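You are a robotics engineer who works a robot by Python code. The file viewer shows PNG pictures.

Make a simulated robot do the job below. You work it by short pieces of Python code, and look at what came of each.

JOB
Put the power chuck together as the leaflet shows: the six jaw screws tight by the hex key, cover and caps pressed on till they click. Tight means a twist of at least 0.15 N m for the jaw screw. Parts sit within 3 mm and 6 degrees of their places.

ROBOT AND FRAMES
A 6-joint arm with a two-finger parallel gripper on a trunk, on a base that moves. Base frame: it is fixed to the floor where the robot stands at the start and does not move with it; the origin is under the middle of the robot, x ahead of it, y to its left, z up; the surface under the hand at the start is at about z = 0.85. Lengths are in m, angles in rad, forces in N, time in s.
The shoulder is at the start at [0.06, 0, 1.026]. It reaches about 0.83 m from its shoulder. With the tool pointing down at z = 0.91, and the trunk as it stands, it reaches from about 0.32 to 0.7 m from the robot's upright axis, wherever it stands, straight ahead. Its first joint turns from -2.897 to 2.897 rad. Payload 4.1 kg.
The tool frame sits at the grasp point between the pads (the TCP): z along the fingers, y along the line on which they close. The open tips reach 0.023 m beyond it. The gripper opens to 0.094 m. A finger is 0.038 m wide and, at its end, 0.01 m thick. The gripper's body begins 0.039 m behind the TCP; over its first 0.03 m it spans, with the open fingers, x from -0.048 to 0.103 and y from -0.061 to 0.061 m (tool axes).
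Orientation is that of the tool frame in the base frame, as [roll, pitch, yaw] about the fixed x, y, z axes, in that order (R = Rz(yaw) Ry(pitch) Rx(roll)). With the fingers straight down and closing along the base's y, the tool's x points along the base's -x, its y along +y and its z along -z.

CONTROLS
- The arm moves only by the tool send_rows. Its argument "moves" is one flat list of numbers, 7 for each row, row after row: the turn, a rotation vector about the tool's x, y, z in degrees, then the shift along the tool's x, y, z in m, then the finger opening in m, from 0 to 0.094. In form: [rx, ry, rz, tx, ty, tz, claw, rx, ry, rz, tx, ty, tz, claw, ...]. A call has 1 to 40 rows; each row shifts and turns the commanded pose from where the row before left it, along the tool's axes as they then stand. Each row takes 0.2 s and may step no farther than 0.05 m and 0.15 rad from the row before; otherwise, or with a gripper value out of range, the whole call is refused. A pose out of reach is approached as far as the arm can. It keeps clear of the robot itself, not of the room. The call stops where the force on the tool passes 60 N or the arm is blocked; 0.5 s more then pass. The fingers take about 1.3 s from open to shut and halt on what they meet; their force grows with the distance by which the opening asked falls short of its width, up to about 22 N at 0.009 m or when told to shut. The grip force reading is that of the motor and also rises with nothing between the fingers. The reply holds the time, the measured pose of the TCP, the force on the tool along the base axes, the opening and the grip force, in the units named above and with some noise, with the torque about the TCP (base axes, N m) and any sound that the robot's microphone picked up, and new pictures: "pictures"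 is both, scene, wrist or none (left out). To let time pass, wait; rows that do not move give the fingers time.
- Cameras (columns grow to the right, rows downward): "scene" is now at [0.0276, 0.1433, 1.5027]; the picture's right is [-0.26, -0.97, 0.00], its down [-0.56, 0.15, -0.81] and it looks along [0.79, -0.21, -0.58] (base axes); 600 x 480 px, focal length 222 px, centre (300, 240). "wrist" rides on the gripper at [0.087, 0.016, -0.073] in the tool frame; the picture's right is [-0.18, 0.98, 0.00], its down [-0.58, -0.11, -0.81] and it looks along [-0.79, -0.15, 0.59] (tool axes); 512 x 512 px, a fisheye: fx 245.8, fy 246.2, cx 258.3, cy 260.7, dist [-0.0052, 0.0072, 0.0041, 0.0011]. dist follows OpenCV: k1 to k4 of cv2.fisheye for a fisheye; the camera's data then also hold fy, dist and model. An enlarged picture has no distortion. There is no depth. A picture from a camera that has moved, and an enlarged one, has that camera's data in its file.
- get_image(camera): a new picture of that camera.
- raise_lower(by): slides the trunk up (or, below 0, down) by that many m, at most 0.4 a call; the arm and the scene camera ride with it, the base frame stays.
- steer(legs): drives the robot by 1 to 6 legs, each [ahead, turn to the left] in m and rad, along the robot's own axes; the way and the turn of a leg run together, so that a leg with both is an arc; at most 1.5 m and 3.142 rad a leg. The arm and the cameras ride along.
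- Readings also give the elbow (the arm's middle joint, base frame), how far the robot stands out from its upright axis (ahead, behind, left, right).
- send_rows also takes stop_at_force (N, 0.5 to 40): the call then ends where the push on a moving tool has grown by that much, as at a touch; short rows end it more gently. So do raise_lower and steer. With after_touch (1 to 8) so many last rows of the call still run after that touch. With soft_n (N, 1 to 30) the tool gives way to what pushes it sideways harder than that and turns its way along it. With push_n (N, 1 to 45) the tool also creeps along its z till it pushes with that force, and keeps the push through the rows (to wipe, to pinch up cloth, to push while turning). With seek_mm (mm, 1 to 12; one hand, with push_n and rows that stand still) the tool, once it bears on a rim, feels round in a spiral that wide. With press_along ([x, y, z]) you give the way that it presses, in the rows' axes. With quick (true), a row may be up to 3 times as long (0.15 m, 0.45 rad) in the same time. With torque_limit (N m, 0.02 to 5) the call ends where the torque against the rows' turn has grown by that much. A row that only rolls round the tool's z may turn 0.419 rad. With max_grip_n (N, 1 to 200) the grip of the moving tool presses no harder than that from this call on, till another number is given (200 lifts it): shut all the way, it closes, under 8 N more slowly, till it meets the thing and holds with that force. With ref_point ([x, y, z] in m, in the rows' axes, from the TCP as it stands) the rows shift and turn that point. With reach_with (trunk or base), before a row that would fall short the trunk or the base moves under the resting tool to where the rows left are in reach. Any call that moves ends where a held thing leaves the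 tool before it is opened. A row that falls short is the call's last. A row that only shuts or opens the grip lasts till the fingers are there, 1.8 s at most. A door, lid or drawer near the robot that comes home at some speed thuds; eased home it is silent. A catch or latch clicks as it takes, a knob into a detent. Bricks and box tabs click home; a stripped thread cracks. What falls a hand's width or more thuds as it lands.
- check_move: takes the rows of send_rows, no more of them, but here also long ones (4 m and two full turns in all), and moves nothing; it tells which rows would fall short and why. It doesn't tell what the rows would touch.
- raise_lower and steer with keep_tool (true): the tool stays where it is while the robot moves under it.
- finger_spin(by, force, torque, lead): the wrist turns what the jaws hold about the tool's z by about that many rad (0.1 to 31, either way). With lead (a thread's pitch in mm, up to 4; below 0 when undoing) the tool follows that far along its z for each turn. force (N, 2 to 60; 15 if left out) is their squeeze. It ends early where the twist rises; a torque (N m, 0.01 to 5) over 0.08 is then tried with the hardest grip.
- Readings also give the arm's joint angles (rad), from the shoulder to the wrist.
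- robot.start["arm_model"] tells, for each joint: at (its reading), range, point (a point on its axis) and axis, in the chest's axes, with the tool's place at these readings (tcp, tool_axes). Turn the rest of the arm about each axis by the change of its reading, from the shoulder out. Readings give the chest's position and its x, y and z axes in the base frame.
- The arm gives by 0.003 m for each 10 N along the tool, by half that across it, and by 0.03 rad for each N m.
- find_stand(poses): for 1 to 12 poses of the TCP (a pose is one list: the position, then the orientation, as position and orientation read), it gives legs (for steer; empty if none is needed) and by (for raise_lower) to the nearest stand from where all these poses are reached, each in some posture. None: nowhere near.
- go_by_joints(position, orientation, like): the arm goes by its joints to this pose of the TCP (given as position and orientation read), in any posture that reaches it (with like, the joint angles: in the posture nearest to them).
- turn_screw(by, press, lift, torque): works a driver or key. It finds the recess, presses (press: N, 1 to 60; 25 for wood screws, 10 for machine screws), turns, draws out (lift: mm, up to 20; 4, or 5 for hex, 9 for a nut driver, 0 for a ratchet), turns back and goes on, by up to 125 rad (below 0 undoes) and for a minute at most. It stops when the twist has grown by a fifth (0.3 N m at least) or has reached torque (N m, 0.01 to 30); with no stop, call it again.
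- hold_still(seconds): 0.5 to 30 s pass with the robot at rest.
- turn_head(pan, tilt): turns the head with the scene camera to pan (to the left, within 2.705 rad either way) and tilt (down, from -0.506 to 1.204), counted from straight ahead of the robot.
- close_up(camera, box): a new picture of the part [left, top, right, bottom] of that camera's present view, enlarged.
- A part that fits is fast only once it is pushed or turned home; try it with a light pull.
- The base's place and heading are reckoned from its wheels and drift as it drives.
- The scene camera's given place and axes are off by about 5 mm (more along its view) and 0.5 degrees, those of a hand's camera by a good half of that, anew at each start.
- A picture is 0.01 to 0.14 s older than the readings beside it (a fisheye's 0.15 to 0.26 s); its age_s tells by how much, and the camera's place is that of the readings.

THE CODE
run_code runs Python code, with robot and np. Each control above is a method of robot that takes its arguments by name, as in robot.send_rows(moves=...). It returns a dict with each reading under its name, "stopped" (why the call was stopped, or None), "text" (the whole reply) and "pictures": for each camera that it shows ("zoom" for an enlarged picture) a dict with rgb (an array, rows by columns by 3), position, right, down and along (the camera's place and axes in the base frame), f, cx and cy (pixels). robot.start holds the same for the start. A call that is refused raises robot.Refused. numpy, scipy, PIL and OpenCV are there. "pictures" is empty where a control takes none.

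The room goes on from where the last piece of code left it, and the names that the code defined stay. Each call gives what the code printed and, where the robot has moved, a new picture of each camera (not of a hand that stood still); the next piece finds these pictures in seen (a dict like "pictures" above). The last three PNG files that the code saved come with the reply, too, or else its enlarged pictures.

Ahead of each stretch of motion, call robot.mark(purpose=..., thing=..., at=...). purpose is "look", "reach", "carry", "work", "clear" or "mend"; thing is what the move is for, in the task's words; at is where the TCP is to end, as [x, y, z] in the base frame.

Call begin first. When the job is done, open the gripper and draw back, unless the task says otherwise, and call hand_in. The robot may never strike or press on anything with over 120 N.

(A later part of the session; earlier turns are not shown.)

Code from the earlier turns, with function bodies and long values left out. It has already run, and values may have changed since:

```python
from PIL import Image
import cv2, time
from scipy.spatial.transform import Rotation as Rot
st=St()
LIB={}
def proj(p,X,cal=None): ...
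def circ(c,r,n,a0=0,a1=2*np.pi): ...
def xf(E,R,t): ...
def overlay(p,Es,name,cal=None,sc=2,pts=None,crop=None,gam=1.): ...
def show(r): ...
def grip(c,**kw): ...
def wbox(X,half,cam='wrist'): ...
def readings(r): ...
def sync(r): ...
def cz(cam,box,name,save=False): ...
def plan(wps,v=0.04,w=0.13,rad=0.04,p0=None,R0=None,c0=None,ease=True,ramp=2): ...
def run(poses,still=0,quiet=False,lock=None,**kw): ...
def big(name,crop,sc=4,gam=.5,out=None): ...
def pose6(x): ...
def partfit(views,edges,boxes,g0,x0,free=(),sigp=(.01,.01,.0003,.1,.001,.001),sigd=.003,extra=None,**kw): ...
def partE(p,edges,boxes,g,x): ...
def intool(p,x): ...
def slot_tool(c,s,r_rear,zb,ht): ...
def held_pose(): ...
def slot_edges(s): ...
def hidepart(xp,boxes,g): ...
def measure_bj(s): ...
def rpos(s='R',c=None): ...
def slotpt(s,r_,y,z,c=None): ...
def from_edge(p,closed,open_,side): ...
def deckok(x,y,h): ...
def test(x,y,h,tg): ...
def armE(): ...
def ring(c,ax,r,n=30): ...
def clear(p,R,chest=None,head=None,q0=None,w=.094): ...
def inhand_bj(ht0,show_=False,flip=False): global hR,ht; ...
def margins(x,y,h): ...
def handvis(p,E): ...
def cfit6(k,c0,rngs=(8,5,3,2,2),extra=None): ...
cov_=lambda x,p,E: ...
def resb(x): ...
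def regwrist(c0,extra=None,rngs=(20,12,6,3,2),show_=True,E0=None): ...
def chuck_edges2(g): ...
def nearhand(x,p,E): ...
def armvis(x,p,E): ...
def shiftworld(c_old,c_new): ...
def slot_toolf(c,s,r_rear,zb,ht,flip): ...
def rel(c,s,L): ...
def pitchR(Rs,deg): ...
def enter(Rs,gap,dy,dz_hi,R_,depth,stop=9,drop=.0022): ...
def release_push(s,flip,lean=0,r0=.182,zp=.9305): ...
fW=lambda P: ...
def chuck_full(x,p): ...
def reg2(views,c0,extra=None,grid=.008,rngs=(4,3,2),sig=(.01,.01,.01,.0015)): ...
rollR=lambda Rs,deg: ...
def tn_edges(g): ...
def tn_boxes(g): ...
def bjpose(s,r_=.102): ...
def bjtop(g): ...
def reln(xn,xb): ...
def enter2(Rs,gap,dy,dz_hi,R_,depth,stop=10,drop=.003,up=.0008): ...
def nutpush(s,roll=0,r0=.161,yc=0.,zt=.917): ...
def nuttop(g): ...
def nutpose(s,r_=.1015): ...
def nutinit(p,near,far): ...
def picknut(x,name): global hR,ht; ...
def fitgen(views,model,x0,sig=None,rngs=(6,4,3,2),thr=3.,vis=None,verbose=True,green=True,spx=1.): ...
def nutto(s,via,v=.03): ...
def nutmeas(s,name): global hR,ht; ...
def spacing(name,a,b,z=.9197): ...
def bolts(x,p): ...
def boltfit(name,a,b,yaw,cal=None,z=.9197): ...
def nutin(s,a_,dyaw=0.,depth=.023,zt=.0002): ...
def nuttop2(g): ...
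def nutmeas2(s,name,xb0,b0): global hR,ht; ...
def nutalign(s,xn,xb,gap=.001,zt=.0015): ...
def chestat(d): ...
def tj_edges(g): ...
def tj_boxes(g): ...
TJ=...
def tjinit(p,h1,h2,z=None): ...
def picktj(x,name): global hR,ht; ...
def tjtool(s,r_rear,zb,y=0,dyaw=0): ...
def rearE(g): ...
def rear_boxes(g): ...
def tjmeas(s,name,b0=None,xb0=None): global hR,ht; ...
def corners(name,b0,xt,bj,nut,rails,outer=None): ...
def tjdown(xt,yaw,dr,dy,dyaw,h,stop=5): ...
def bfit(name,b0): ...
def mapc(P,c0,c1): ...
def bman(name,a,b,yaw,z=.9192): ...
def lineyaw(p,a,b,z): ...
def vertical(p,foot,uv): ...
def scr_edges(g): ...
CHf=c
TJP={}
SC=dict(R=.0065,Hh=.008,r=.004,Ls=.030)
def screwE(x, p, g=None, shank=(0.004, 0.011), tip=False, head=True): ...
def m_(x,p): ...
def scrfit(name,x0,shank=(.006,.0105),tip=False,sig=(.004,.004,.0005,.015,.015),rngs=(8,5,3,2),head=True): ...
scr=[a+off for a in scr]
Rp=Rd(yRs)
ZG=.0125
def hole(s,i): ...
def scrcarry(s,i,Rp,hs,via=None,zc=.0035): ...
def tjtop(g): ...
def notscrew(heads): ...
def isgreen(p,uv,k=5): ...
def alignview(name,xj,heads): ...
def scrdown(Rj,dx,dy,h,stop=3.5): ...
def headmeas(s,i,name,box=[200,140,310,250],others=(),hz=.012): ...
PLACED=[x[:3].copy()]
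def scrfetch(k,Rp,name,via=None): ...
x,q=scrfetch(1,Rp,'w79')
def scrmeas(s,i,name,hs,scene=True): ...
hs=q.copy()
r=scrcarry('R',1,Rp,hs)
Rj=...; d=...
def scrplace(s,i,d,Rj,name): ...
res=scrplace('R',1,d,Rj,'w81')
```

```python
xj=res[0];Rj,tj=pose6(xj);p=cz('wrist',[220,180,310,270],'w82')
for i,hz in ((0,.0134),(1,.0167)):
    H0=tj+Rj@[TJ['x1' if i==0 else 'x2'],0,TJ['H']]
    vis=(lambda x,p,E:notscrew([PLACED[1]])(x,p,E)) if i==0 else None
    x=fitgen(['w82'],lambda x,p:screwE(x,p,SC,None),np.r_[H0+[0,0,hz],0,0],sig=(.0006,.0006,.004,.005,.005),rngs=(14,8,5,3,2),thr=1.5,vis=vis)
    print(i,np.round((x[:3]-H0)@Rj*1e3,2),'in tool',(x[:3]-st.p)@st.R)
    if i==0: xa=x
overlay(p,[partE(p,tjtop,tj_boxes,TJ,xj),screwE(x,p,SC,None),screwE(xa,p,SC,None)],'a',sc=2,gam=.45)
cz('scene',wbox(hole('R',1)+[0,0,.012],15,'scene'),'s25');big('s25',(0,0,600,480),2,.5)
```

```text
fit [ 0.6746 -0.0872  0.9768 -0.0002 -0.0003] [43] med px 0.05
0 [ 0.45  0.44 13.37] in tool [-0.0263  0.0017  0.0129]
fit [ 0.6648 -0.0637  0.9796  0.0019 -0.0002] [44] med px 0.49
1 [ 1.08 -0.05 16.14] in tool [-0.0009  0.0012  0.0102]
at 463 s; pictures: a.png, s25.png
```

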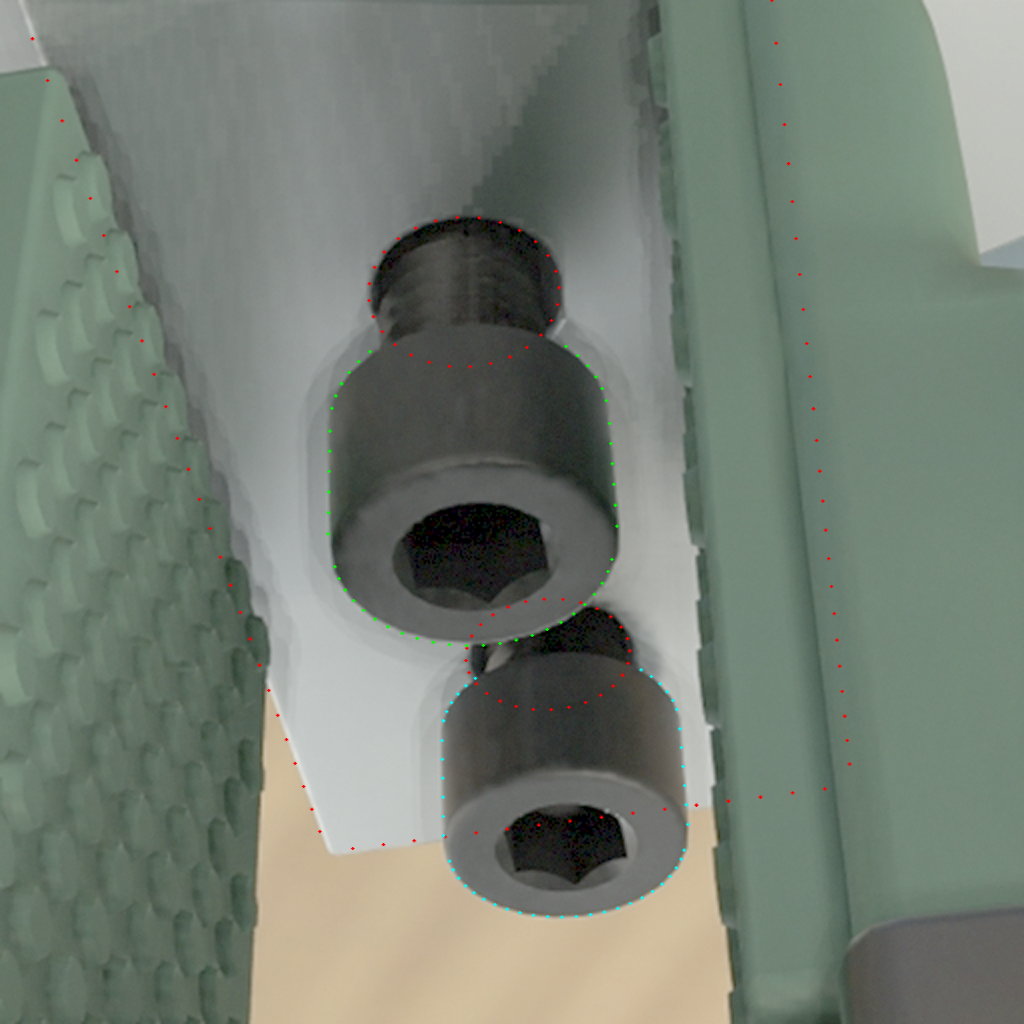

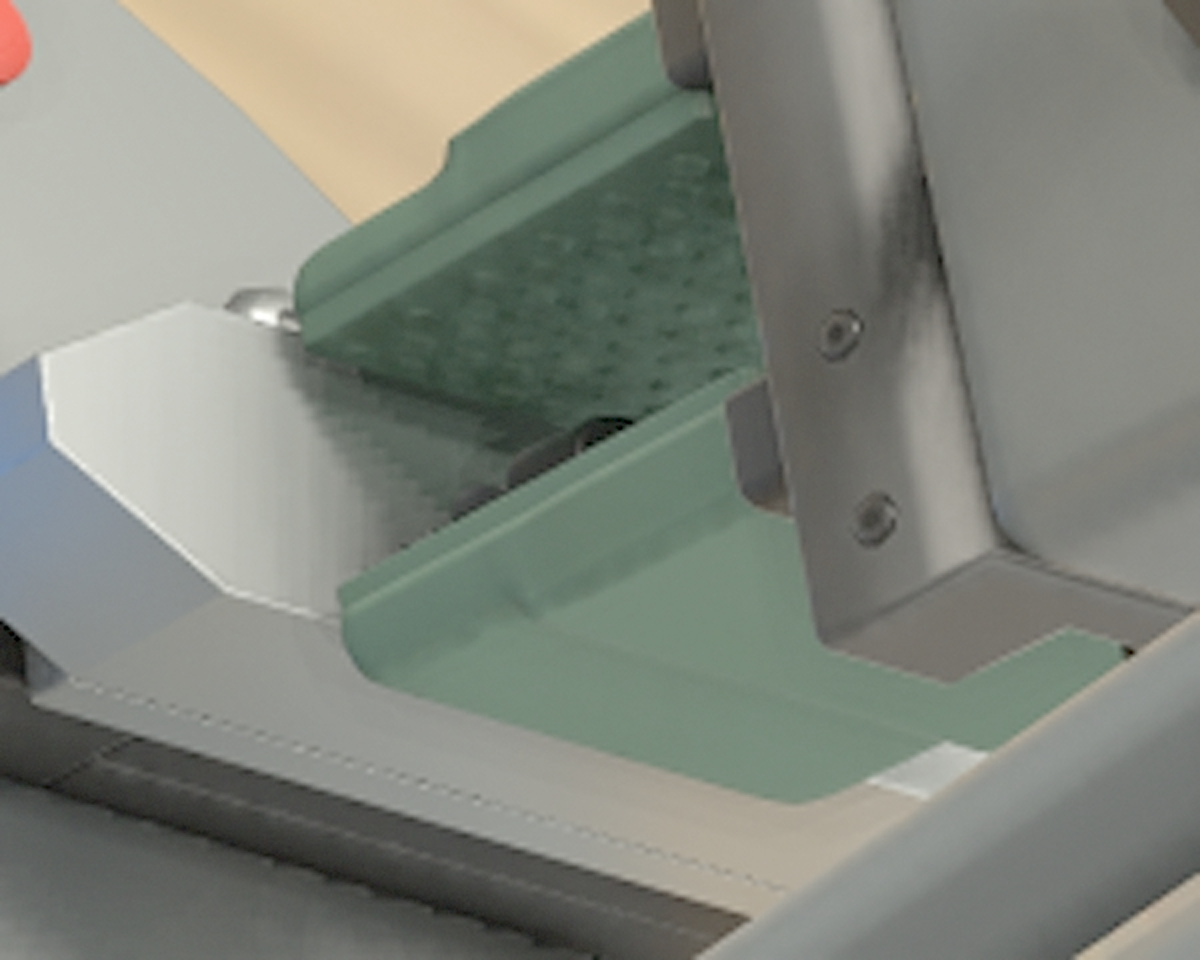

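```python
H0=tj+Rj@[TJ['x2'],0,TJ['H']];a=np.r_[(H0+Rj@[.0002,.0003,0])[:2],x[2]+.0122]
print((a-st.cp)@Rj)
robot.mark(purpose='mend',thing='jaw screw',at=list(a-[0,0,.0025]))
r=run([(a,st.cR,.016)],quiet=True);r=grip(0.,quiet=True);show(r);z0=st.m[2]
t=np.linspace(0,2*np.pi,9)[1:]
ps=[(a,st.cR,0.)]+[(a+Rj@[.0007*np.sin(u),.0007*np.cos(u-0)*min(1,u/.7),0],st.cR,0.) for u in t]+[(a,st.cR,0.)]*2
r=run(ps,push_n=4);print('sank',z0-st.m[2],st.m[2])
r=robot.hold_still(seconds=.5);sync(r);show(r)
cz('wrist',[200,140,310,250],'w83');big('w83',(0,0,512,512),2,.5)
```

```text
[-0.      0.0016  0.002 ]
t 464.2 p [ 0.6648 -0.0628  0.9918] yaw 111.33 z-axis [ 0.0046  0.0032 -1.    ] F [-0.4, 0.3, -0.4] T [0.0, -0.02, 0.02] w 0.0116 gf 22.3  
   > mean force: [-0.01, -0.3, -0.08]
t 466.6 p [ 0.6646 -0.0631  0.9912] yaw 111.49 z-axis [ 0.007   0.0006 -1.    ] F [0.3, -1.1, 4.8] T [-0.01, -0.02, 0.02] w 0.0116 gf 21.6  
   cam-cmd [-0.4 -0.2 -0.2] tcp-cmd [ 0.  -0.5 -0.9] deg [-0.15 -0.1   0.03] q [0.744, 0.663, 0.0, 1.679, 0.005, 0.792, 0.923] chest z 1.1521
sank 0.00026615265314755554 0.9912326834991585
t 467.1 p [ 0.6646 -0.0631  0.9912] yaw 111.49 z-axis [ 0.0068  0.0009 -1.    ] F [0.6, -0.5, 4.7] T [-0.05, 0.02, 0.01] w 0.0116 gf 22.0  
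   > mean force: [0.45, -0.82, 4.35]
at 467 s; pictures: scene, wrist, w83.png
```

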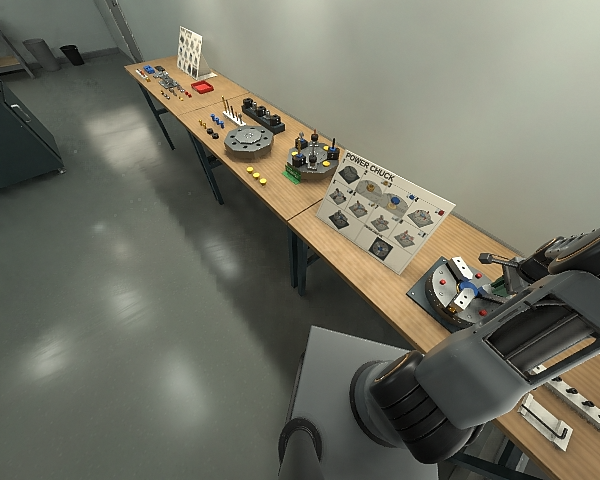

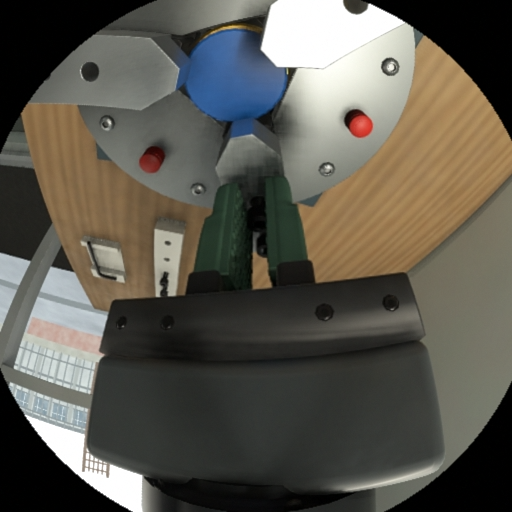

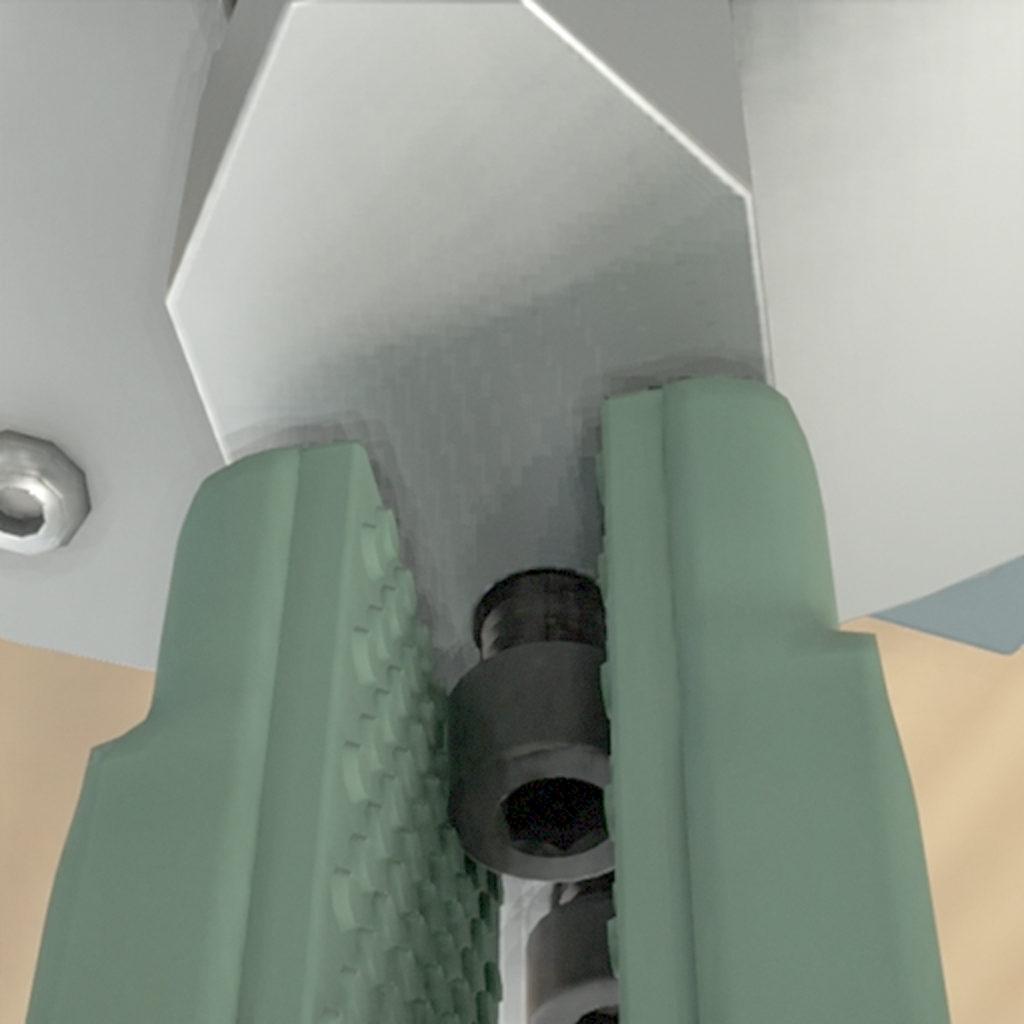

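```python
cz('wrist',[150,40,350,240],'w83b');p=LIB['w83'];h=st.p+st.R@[0,0,.012]
xj2,_=partfit(['w83','w83b'],tjtop,tj_boxes,TJ,xj,rngs=(10,6,4,2),sigp=(.004,.004,.002,.03,.001,.001),thr=1.5,extra=notscrew([h,PLACED[0]]))
Rj,tj=pose6(xj2);H0=tj+Rj@[TJ['x2'],0,TJ['H']]
def m_(x,p):
    E=screwE(x,p,SC,(.0065,.009));ax=np.array([x[3],x[4],1.]);c=x[:3]-ax*(x[2]-H0[2]);az=np.arctan2(*(np.array(p['position'])-c)[1::-1]);t=np.linspace(az-1.1,az+1.1,14)
    return np.vstack([E,np.c_[c+SC['r']*np.c_[np.cos(t),np.sin(t),0*t],-np.sin(t),np.cos(t),0*t],xf(circ([0,0,0],.00375,24),np.eye(3),x[:3])])
p=cz('wrist',[230,185,290,245],'w83c')
x=fitgen(['w83c'],lambda x,p:m_(x,p)[np.r_[0:76,90:114]],np.r_[h,0,0],sig=(.001,.001,.002,.05,.05),rngs=(24,14,8,5,3),thr=1.,vis=lambda x,p,E:~isgreen(p,proj(p,E[:,:3]),9))
print('head vs hole',np.round((x[:3]-H0)@Rj*1e3,2),'lean',np.degrees(np.r_[x[3:5],0]@Rj),'in tool',(x[:3]-st.p)@st.R)
overlay(p,[partE(p,tjtop,tj_boxes,TJ,xj2),m_(x,p)],'a',sc=2,gam=.4)
```

```text
fit [ 0.6792 -0.1016  0.9353 -1.1982 -0.0002  0.0003] [25, 36] med px 0.26
fit [ 0.6649 -0.063   0.9803  0.0268 -0.0246] [29] med px 0.23
head vs hole [-0.44  0.69 17.05] lean [1.8704 0.918  0.0007] in tool [0.     0.0002 0.0109]
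at 467 s; pictures: a.png
```

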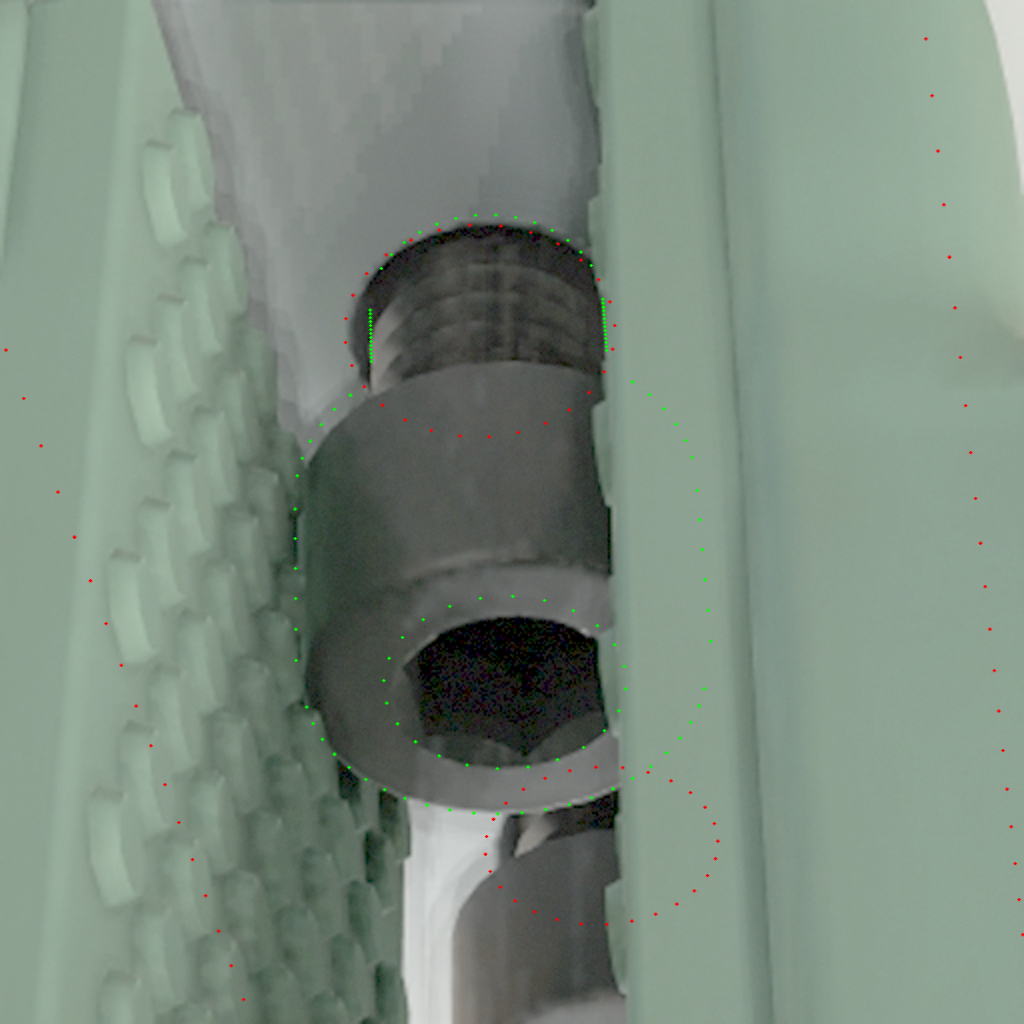

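```python
tip=st.cp+st.cR@[0,0,.012+.038];dR=Rot.from_rotvec(-Rj[:,1]*np.radians(1.8)).as_matrix();R_=dR@st.cR;a=tip-dR@(tip-st.cp)+[0,0,.001];print((a-st.cp)@Rj)
r=run([(a,R_,0.)],quiet=True);z0=st.m[2]
t=np.linspace(0,4*np.pi,17)[1:]
ps=[(a,R_,0.)]+[(a+Rj@[np.cos(u),np.sin(u),0]*(.0005+.0009*u/(4*np.pi)),R_,0.) for u in t]+[(a,R_,0.)]*2
r=run(ps,push_n=2);print('sank',z0-st.m[2],st.m[2])
r=robot.hold_still(seconds=.5);sync(r);show(r)
cz('wrist',[200,140,310,250],'w84');big('w84',(0,0,512,512),2,.5)
```

```text
[-0.0016 -0.      0.001 ]
t 471.6 p [ 0.6639 -0.0625  0.9918] yaw 111.42 z-axis [ 0.0105 -0.0313 -0.9995] F [-1.2, 0.0, 3.7] T [-0.04, 0.05, 0.01] w 0.0116 gf 22.6  
   cam-cmd [-0.6 -0.7  0.2] tcp-cmd [ 0.4 -1.  -0.9] deg [-0.17  0.44 -0.08] q [0.731, 0.654, 0.0, 1.695, -0.038, 0.775, 0.967] chest z 1.1522
sank -0.0004885303486763526 0.9918213555086222
t 472.1 p [ 0.664  -0.0625  0.9918] yaw 111.43 z-axis [ 0.0109 -0.0309 -0.9995] F [-0.2, -0.2, 1.8] T [-0.05, 0.02, 0.02] w 0.0116 gf 22.2  
   > mean force: [-0.76, -0.78, 2.62]
at 472 s; pictures: scene, wrist, w84.png
```

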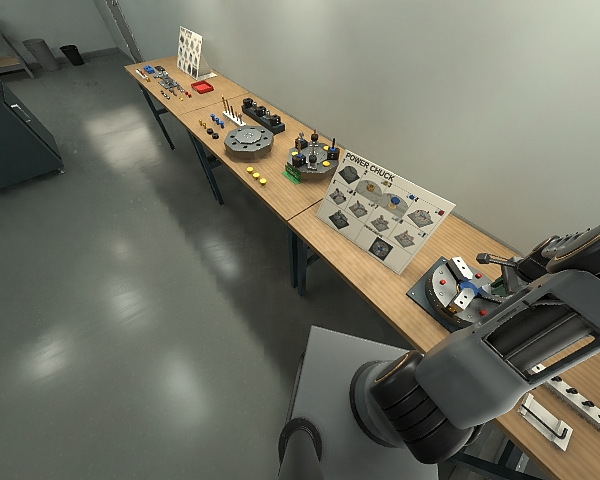

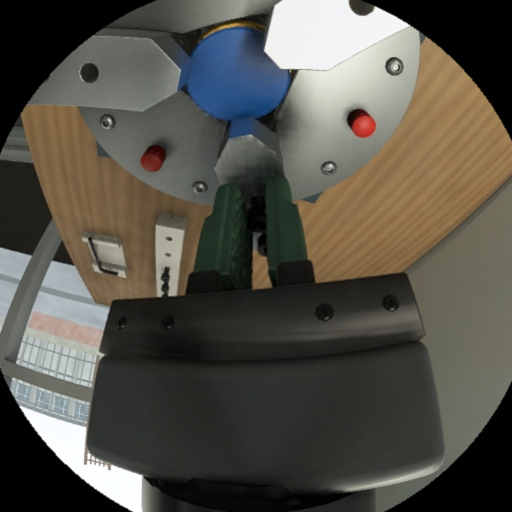

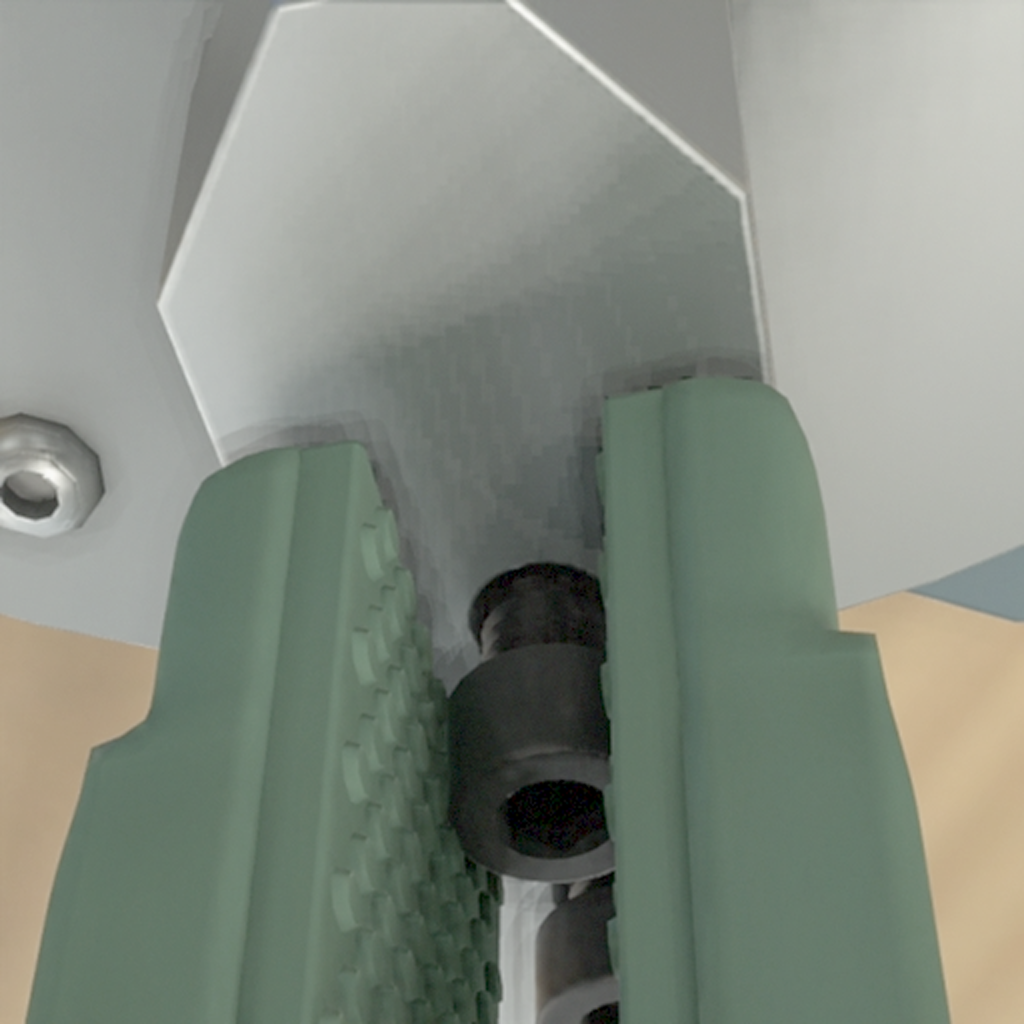

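```python
c0=st.cp.copy();z0=st.m[2]
r=run(plan([(c0+[0,0,.003],)],v=.001,ramp=0),stop_at_force=7,still=2);print('rose',st.m[2]-z0)
cz('wrist',[200,140,310,250],'w85');big('w85',(0,0,512,512),2,.5)
cz('scene',wbox(hole('R',1)+[0,0,-.005],20,'scene'),'s26');big('s26',(0,0,600,480),2,.5)
```

```text
t 473.3 p [ 0.664  -0.0625  0.9948] yaw 111.50 z-axis [ 0.0122 -0.0307 -0.9995] F [0.3, -0.4, 0.0] T [0.04, 0.04, 0.02] w 0.0116 gf 22.3  
   > mean force: [-0.2, 0.1, 0.34]
   cam-cmd [-0.9  1.3 -0.9] tcp-cmd [ 0.2  2.4 -0.3] deg [ 0.01 -0.07  0.08] q [0.73, 0.648, 0.0, 1.696, -0.037, 0.778, 0.967] chest z 1.1521
rose 0.002390775019129543
at 473 s; pictures: scene, wrist, w85.png, s26.png
```

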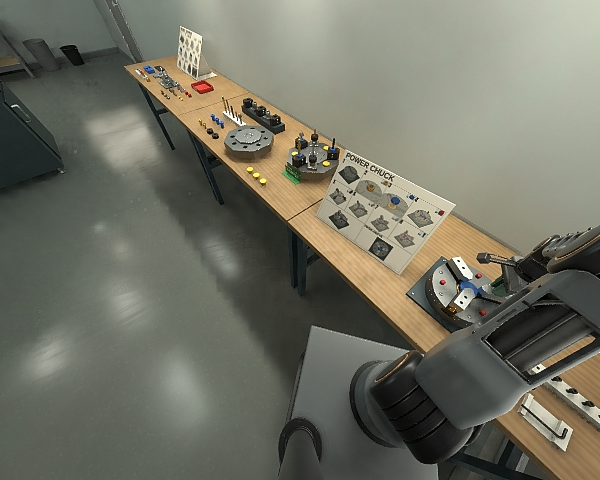

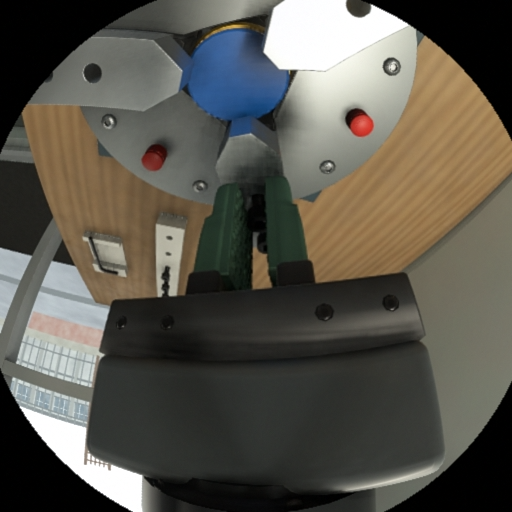

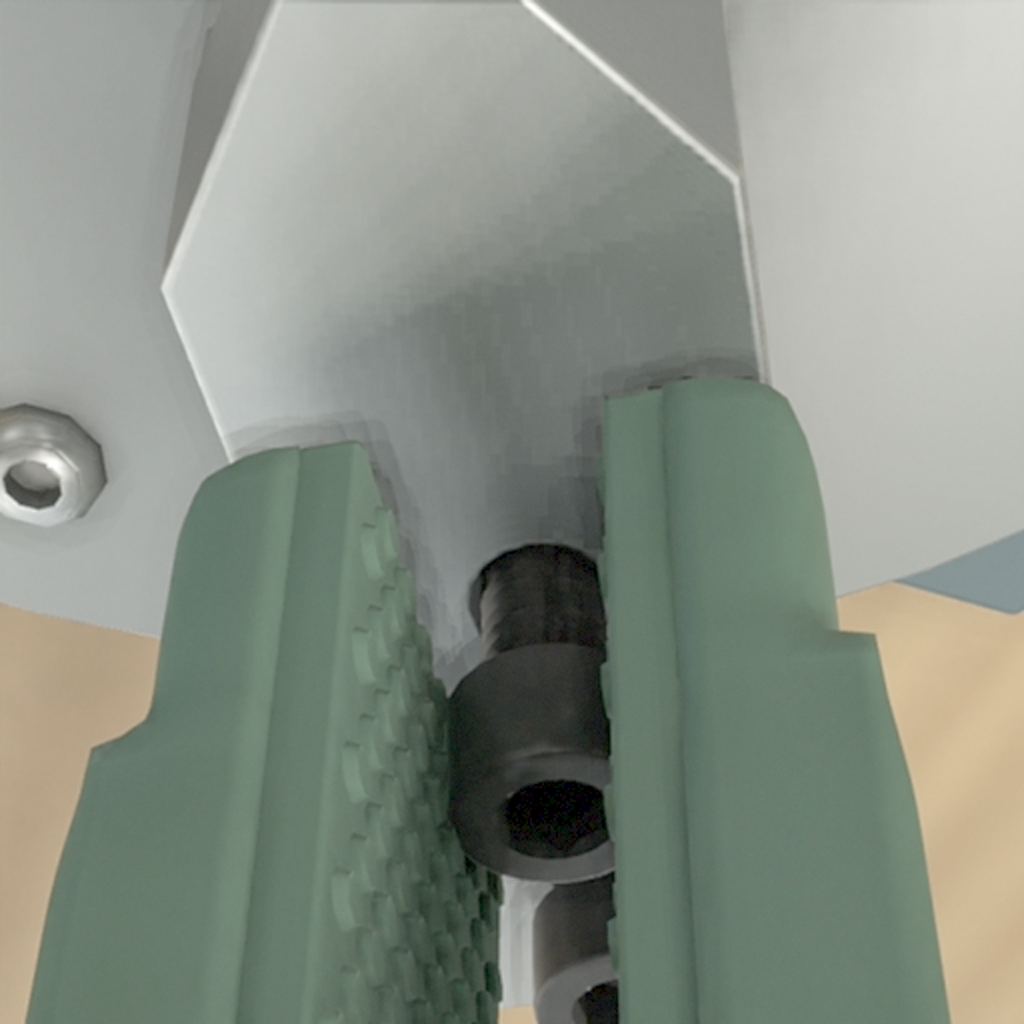

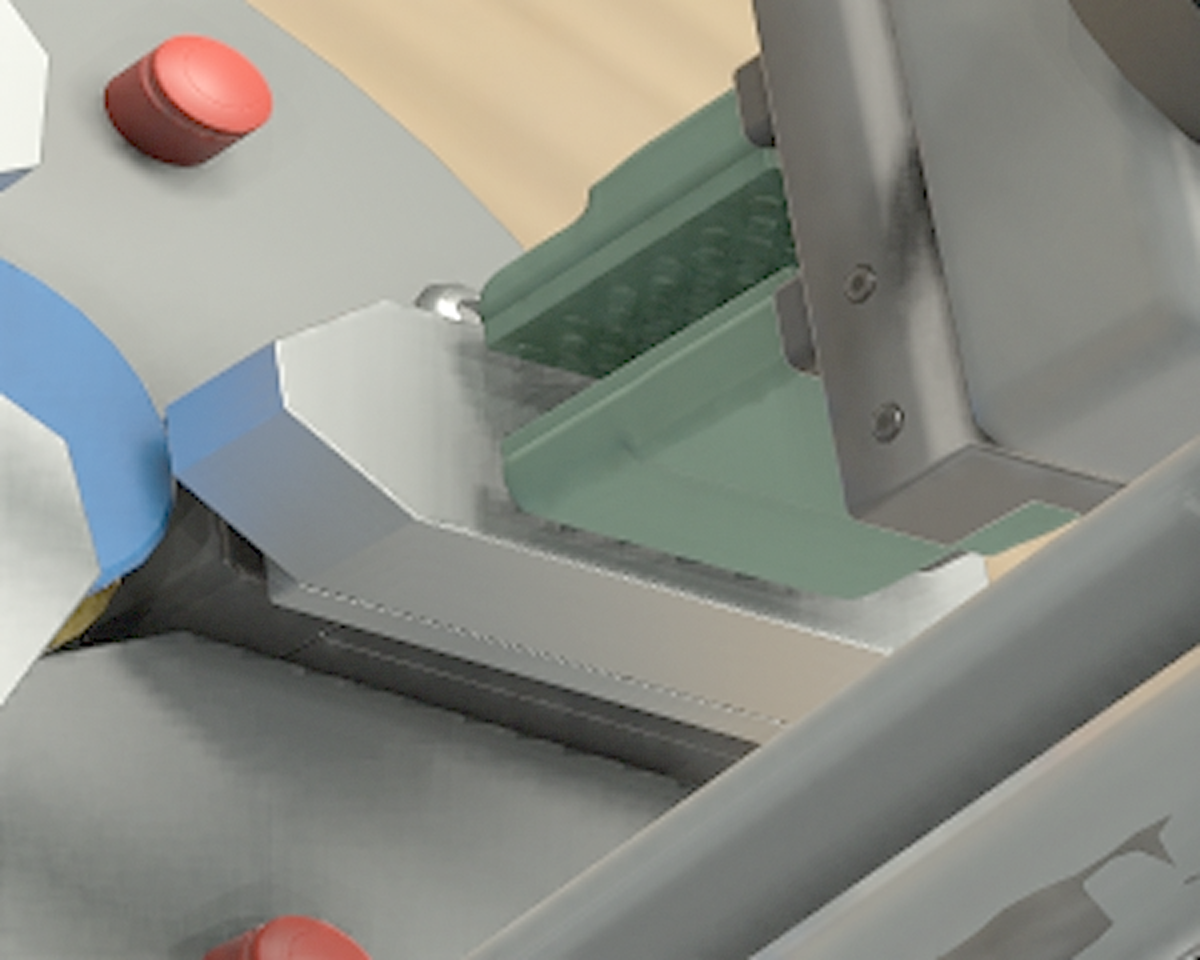

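```python
import inspect
print(SC,TJ,ZG,PLACED)
cz('wrist',[170,60,340,230],'w113',save=True)
cz('scene',wbox(hole('R',1)+[0,0,.0],35,'scene'),'s113',save=True)
```

```text
{'R': 0.00645, 'Hh': 0.0081, 'r': 0.0039, 'Ls': 0.03, 'Lc': 0.0288} {'L': 0.0808, 'a': np.float64(0.015847230982688698), 'H': 0.0279, 'ln': np.float64(0.013939308095384103), 'an': np.float64(0.0048698016646809865), 'hr': np.float64(0.006257491659606623), 'gs': np.float64(0.0067861292644147775), 'x1': -0.01475, 'x2': -0.0408, 'rh': np.float64(0.004549324071437392)} 0.0125 [array([ 0.6747, -0.0869,  0.9765]), array([ 0.6646, -0.063 ,  0.9802])]
at 473 s; pictures: w113.png, s113.png
```

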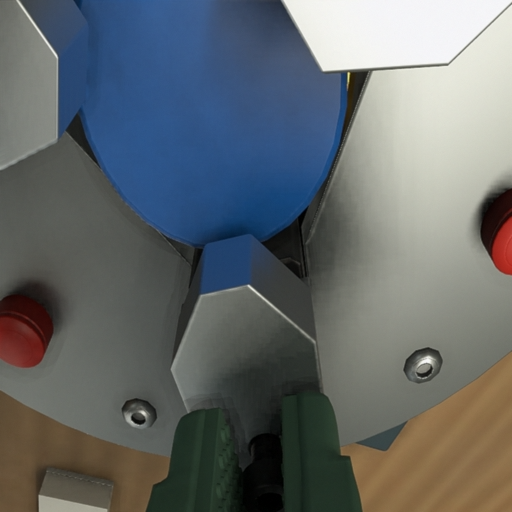

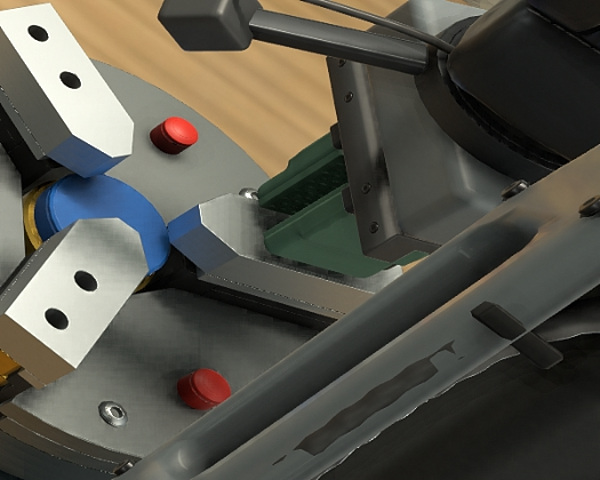

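```python
robot.mark(purpose='carry',thing='jaw screw',at=list(st.cp+[0,0,-.007]))
ps=plan([(st.cp+[0,0,-.008],)],v=.001,ramp=0)
r=run(ps,stop_at_force=3.)
print(st.m,r['stopped'])
```

```text
t 474.8 p [ 0.664  -0.0625  0.991 ] yaw 111.48 z-axis [ 0.0134 -0.0312 -0.9994] F [-0.3, -1.2, 1.7] T [-0.02, -0.03, -0.03] w 0.0116 gf 21.9 STOP: stopped in row 5: the force on the tool changed by as much as was asked; the commanded pose now lies on the row's line, as far along as the tool got
   cam-cmd [-1.   1.3  4.9] tcp-cmd [-1.8  2.2  3.6] deg [-0.01 -0.14  0.06] q [0.73, 0.651, 0.0, 1.698, -0.038, 0.771, 0.967] chest z 1.1521
[ 0.6626 -0.0607  0.991 ] stopped in row 5: the force on the tool changed by as much as was asked; the commanded pose now lies on the row's line, as far along as the tool got
at 475 s; pictures: scene, wrist
```

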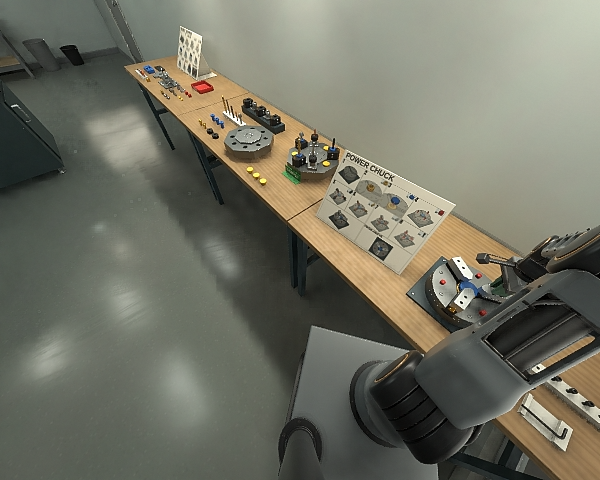

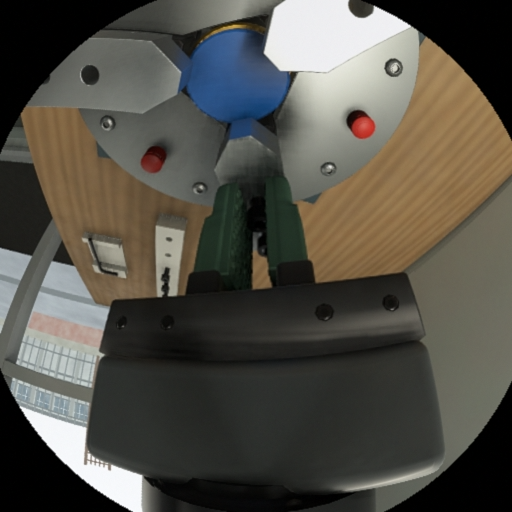

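```python
ks=list(LIB.keys())
def montage(names,out,gam=.55,size=512):
    ims=[]
    for n in names:
        im=(255*(LIB[n]['rgb']/255.)**gam).astype(np.uint8);h,w=im.shape[:2];ims.append(cv2.resize(im,(int(w*size/h),size),interpolation=cv2.INTER_CUBIC))
    Image.fromarray(np.hstack(ims)).save(out+'.png')
montage(['w77','w78','w81'],'a',size=600)
montage(['w82','w84','w85'],'b',size=600)
montage(['s24','s25','s26'],'c',size=500)
```

```text
at 475 s; pictures: a.png, b.png, c.png
```

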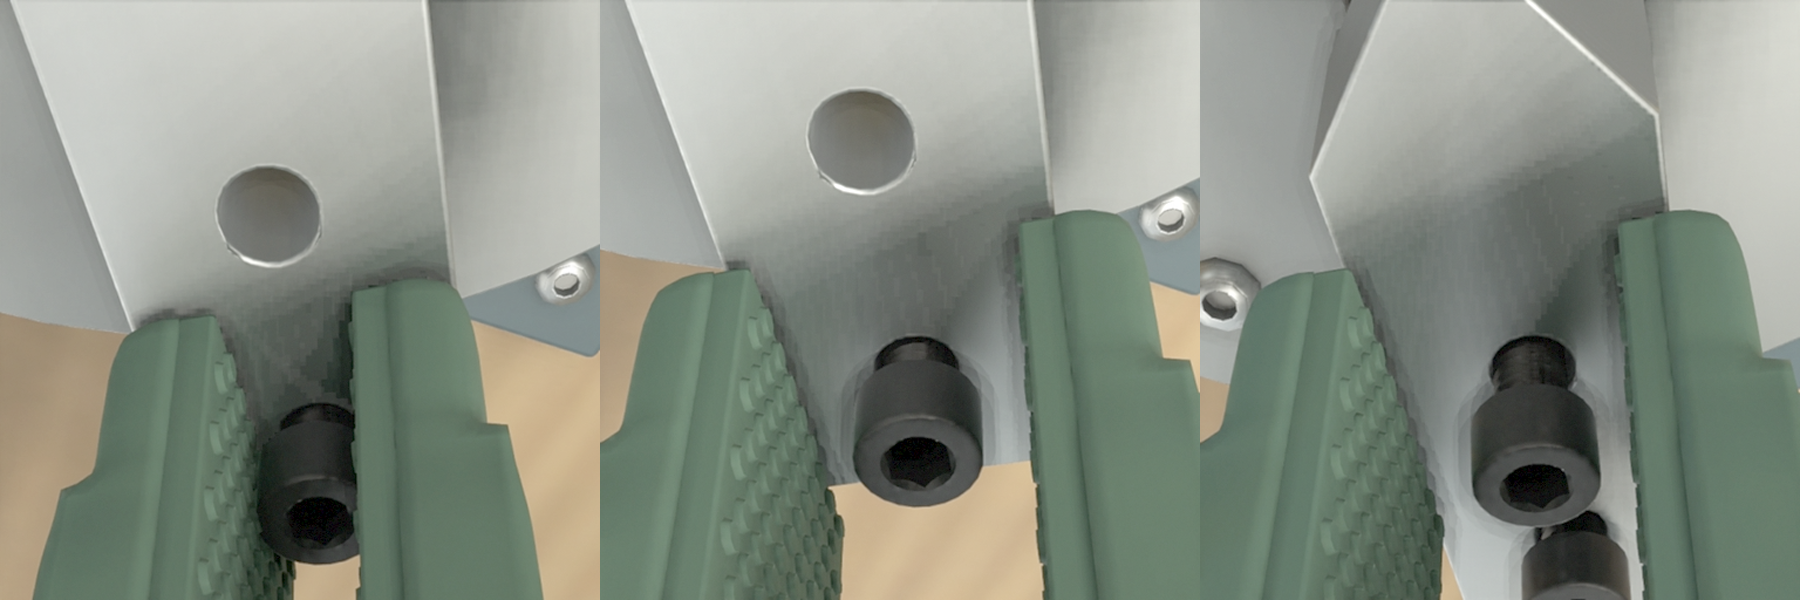

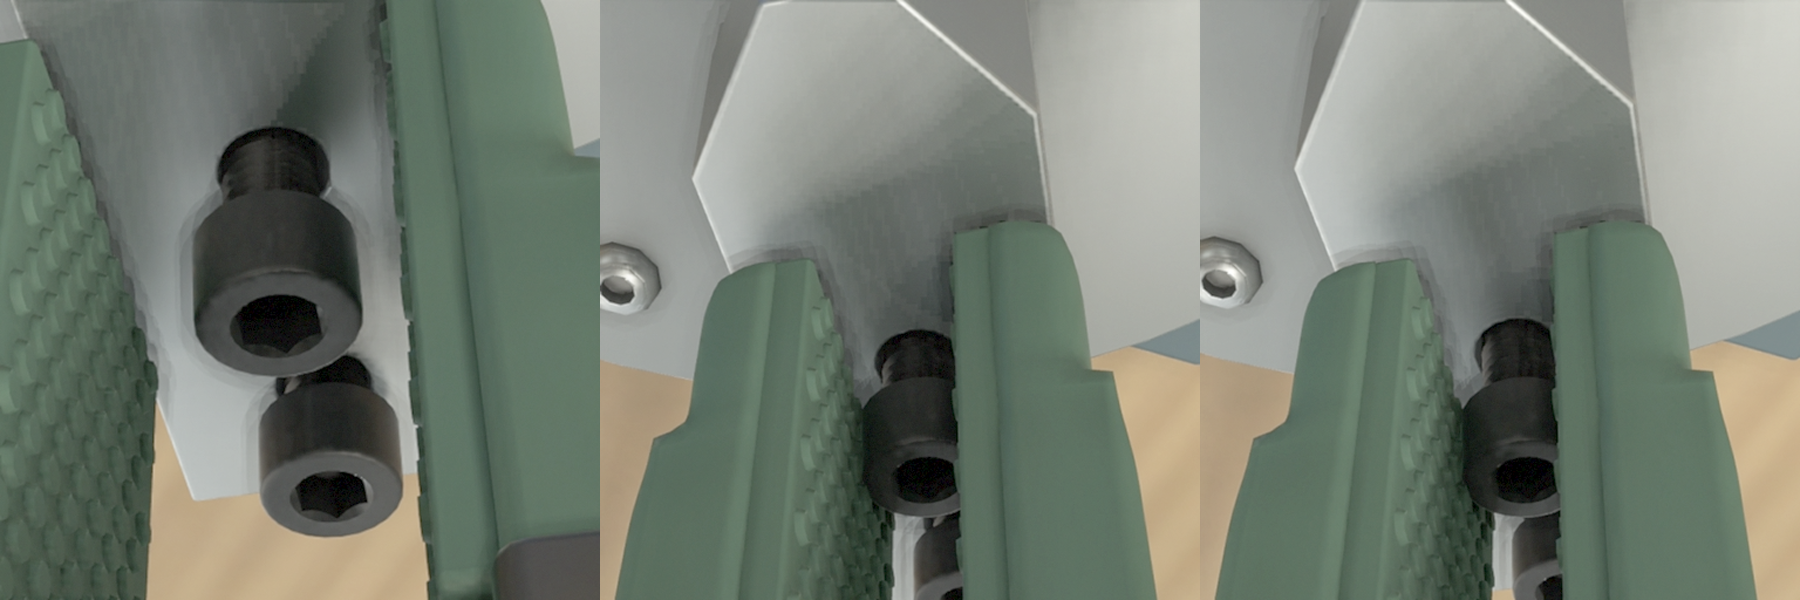

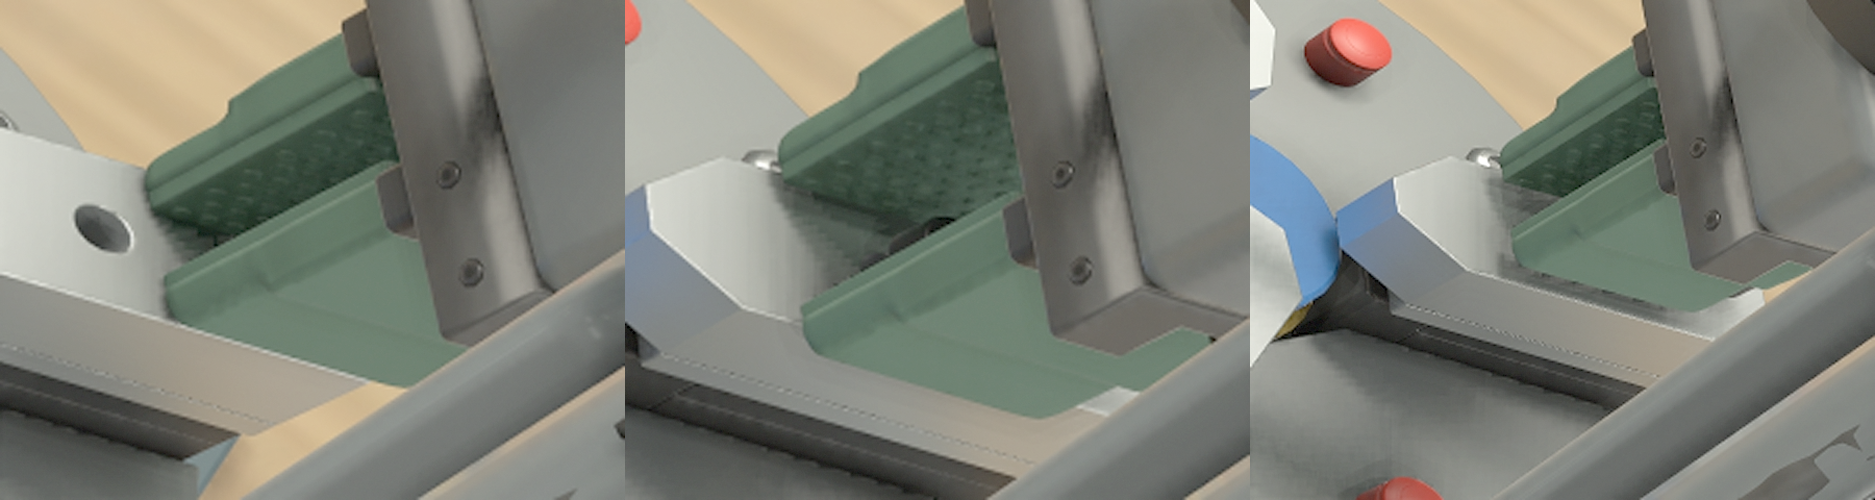

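```python
r=robot.hold_still(seconds=.5);print(r['mean force'] if 'mean force' in r else r['contact_force'],r['torque']);m,Ra,a,b=readings(r);print(m,a,b,st.cp)
cz('wrist',[200,140,310,250],'w86');cz('wrist',[150,40,350,240],'w86b');cz('wrist',[235,180,280,225],'w86c')
h=st.p+st.R@hs
xj,_=partfit(['w86','w86b'],tjtop,tj_boxes,TJ,TJP['R'],rngs=(10,6,4,2),sigp=(.004,.004,.002,.03,.001,.001),thr=1.5,extra=notscrew([h,PLACED[0]]),verbose=False)
print(xj,TJP['R'],hs)
p=LIB['w86c'];Rj,tj=pose6(xj);H0=tj+Rj@[TJ['x2'],0,TJ['H']]
t=np.linspace(0,2*np.pi,60);circ=lambda c,r_:c+np.c_[r_*np.cos(t),r_*np.sin(t),0*t]
overlay(p,[circ(H0,.0045),circ(H0,.0039)],'a',sc=2,gam=.4)
big('w86c',[0,0,512,512],sc=2,gam=.4,out='b')
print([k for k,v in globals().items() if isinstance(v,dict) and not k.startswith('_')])
```

```text
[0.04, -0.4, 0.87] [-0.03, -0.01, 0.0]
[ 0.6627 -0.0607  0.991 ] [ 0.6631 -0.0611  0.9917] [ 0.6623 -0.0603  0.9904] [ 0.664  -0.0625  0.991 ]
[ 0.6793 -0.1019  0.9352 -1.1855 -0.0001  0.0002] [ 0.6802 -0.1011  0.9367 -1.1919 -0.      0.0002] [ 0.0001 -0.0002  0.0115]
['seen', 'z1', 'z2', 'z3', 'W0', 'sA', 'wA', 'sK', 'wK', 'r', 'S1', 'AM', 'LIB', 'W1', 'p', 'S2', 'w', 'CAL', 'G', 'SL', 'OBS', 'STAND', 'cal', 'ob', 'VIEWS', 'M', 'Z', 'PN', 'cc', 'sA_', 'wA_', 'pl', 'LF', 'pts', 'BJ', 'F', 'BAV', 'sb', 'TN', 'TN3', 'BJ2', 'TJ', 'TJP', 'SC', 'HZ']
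at 475 s; pictures: scene, wrist, a.png, b.png
```

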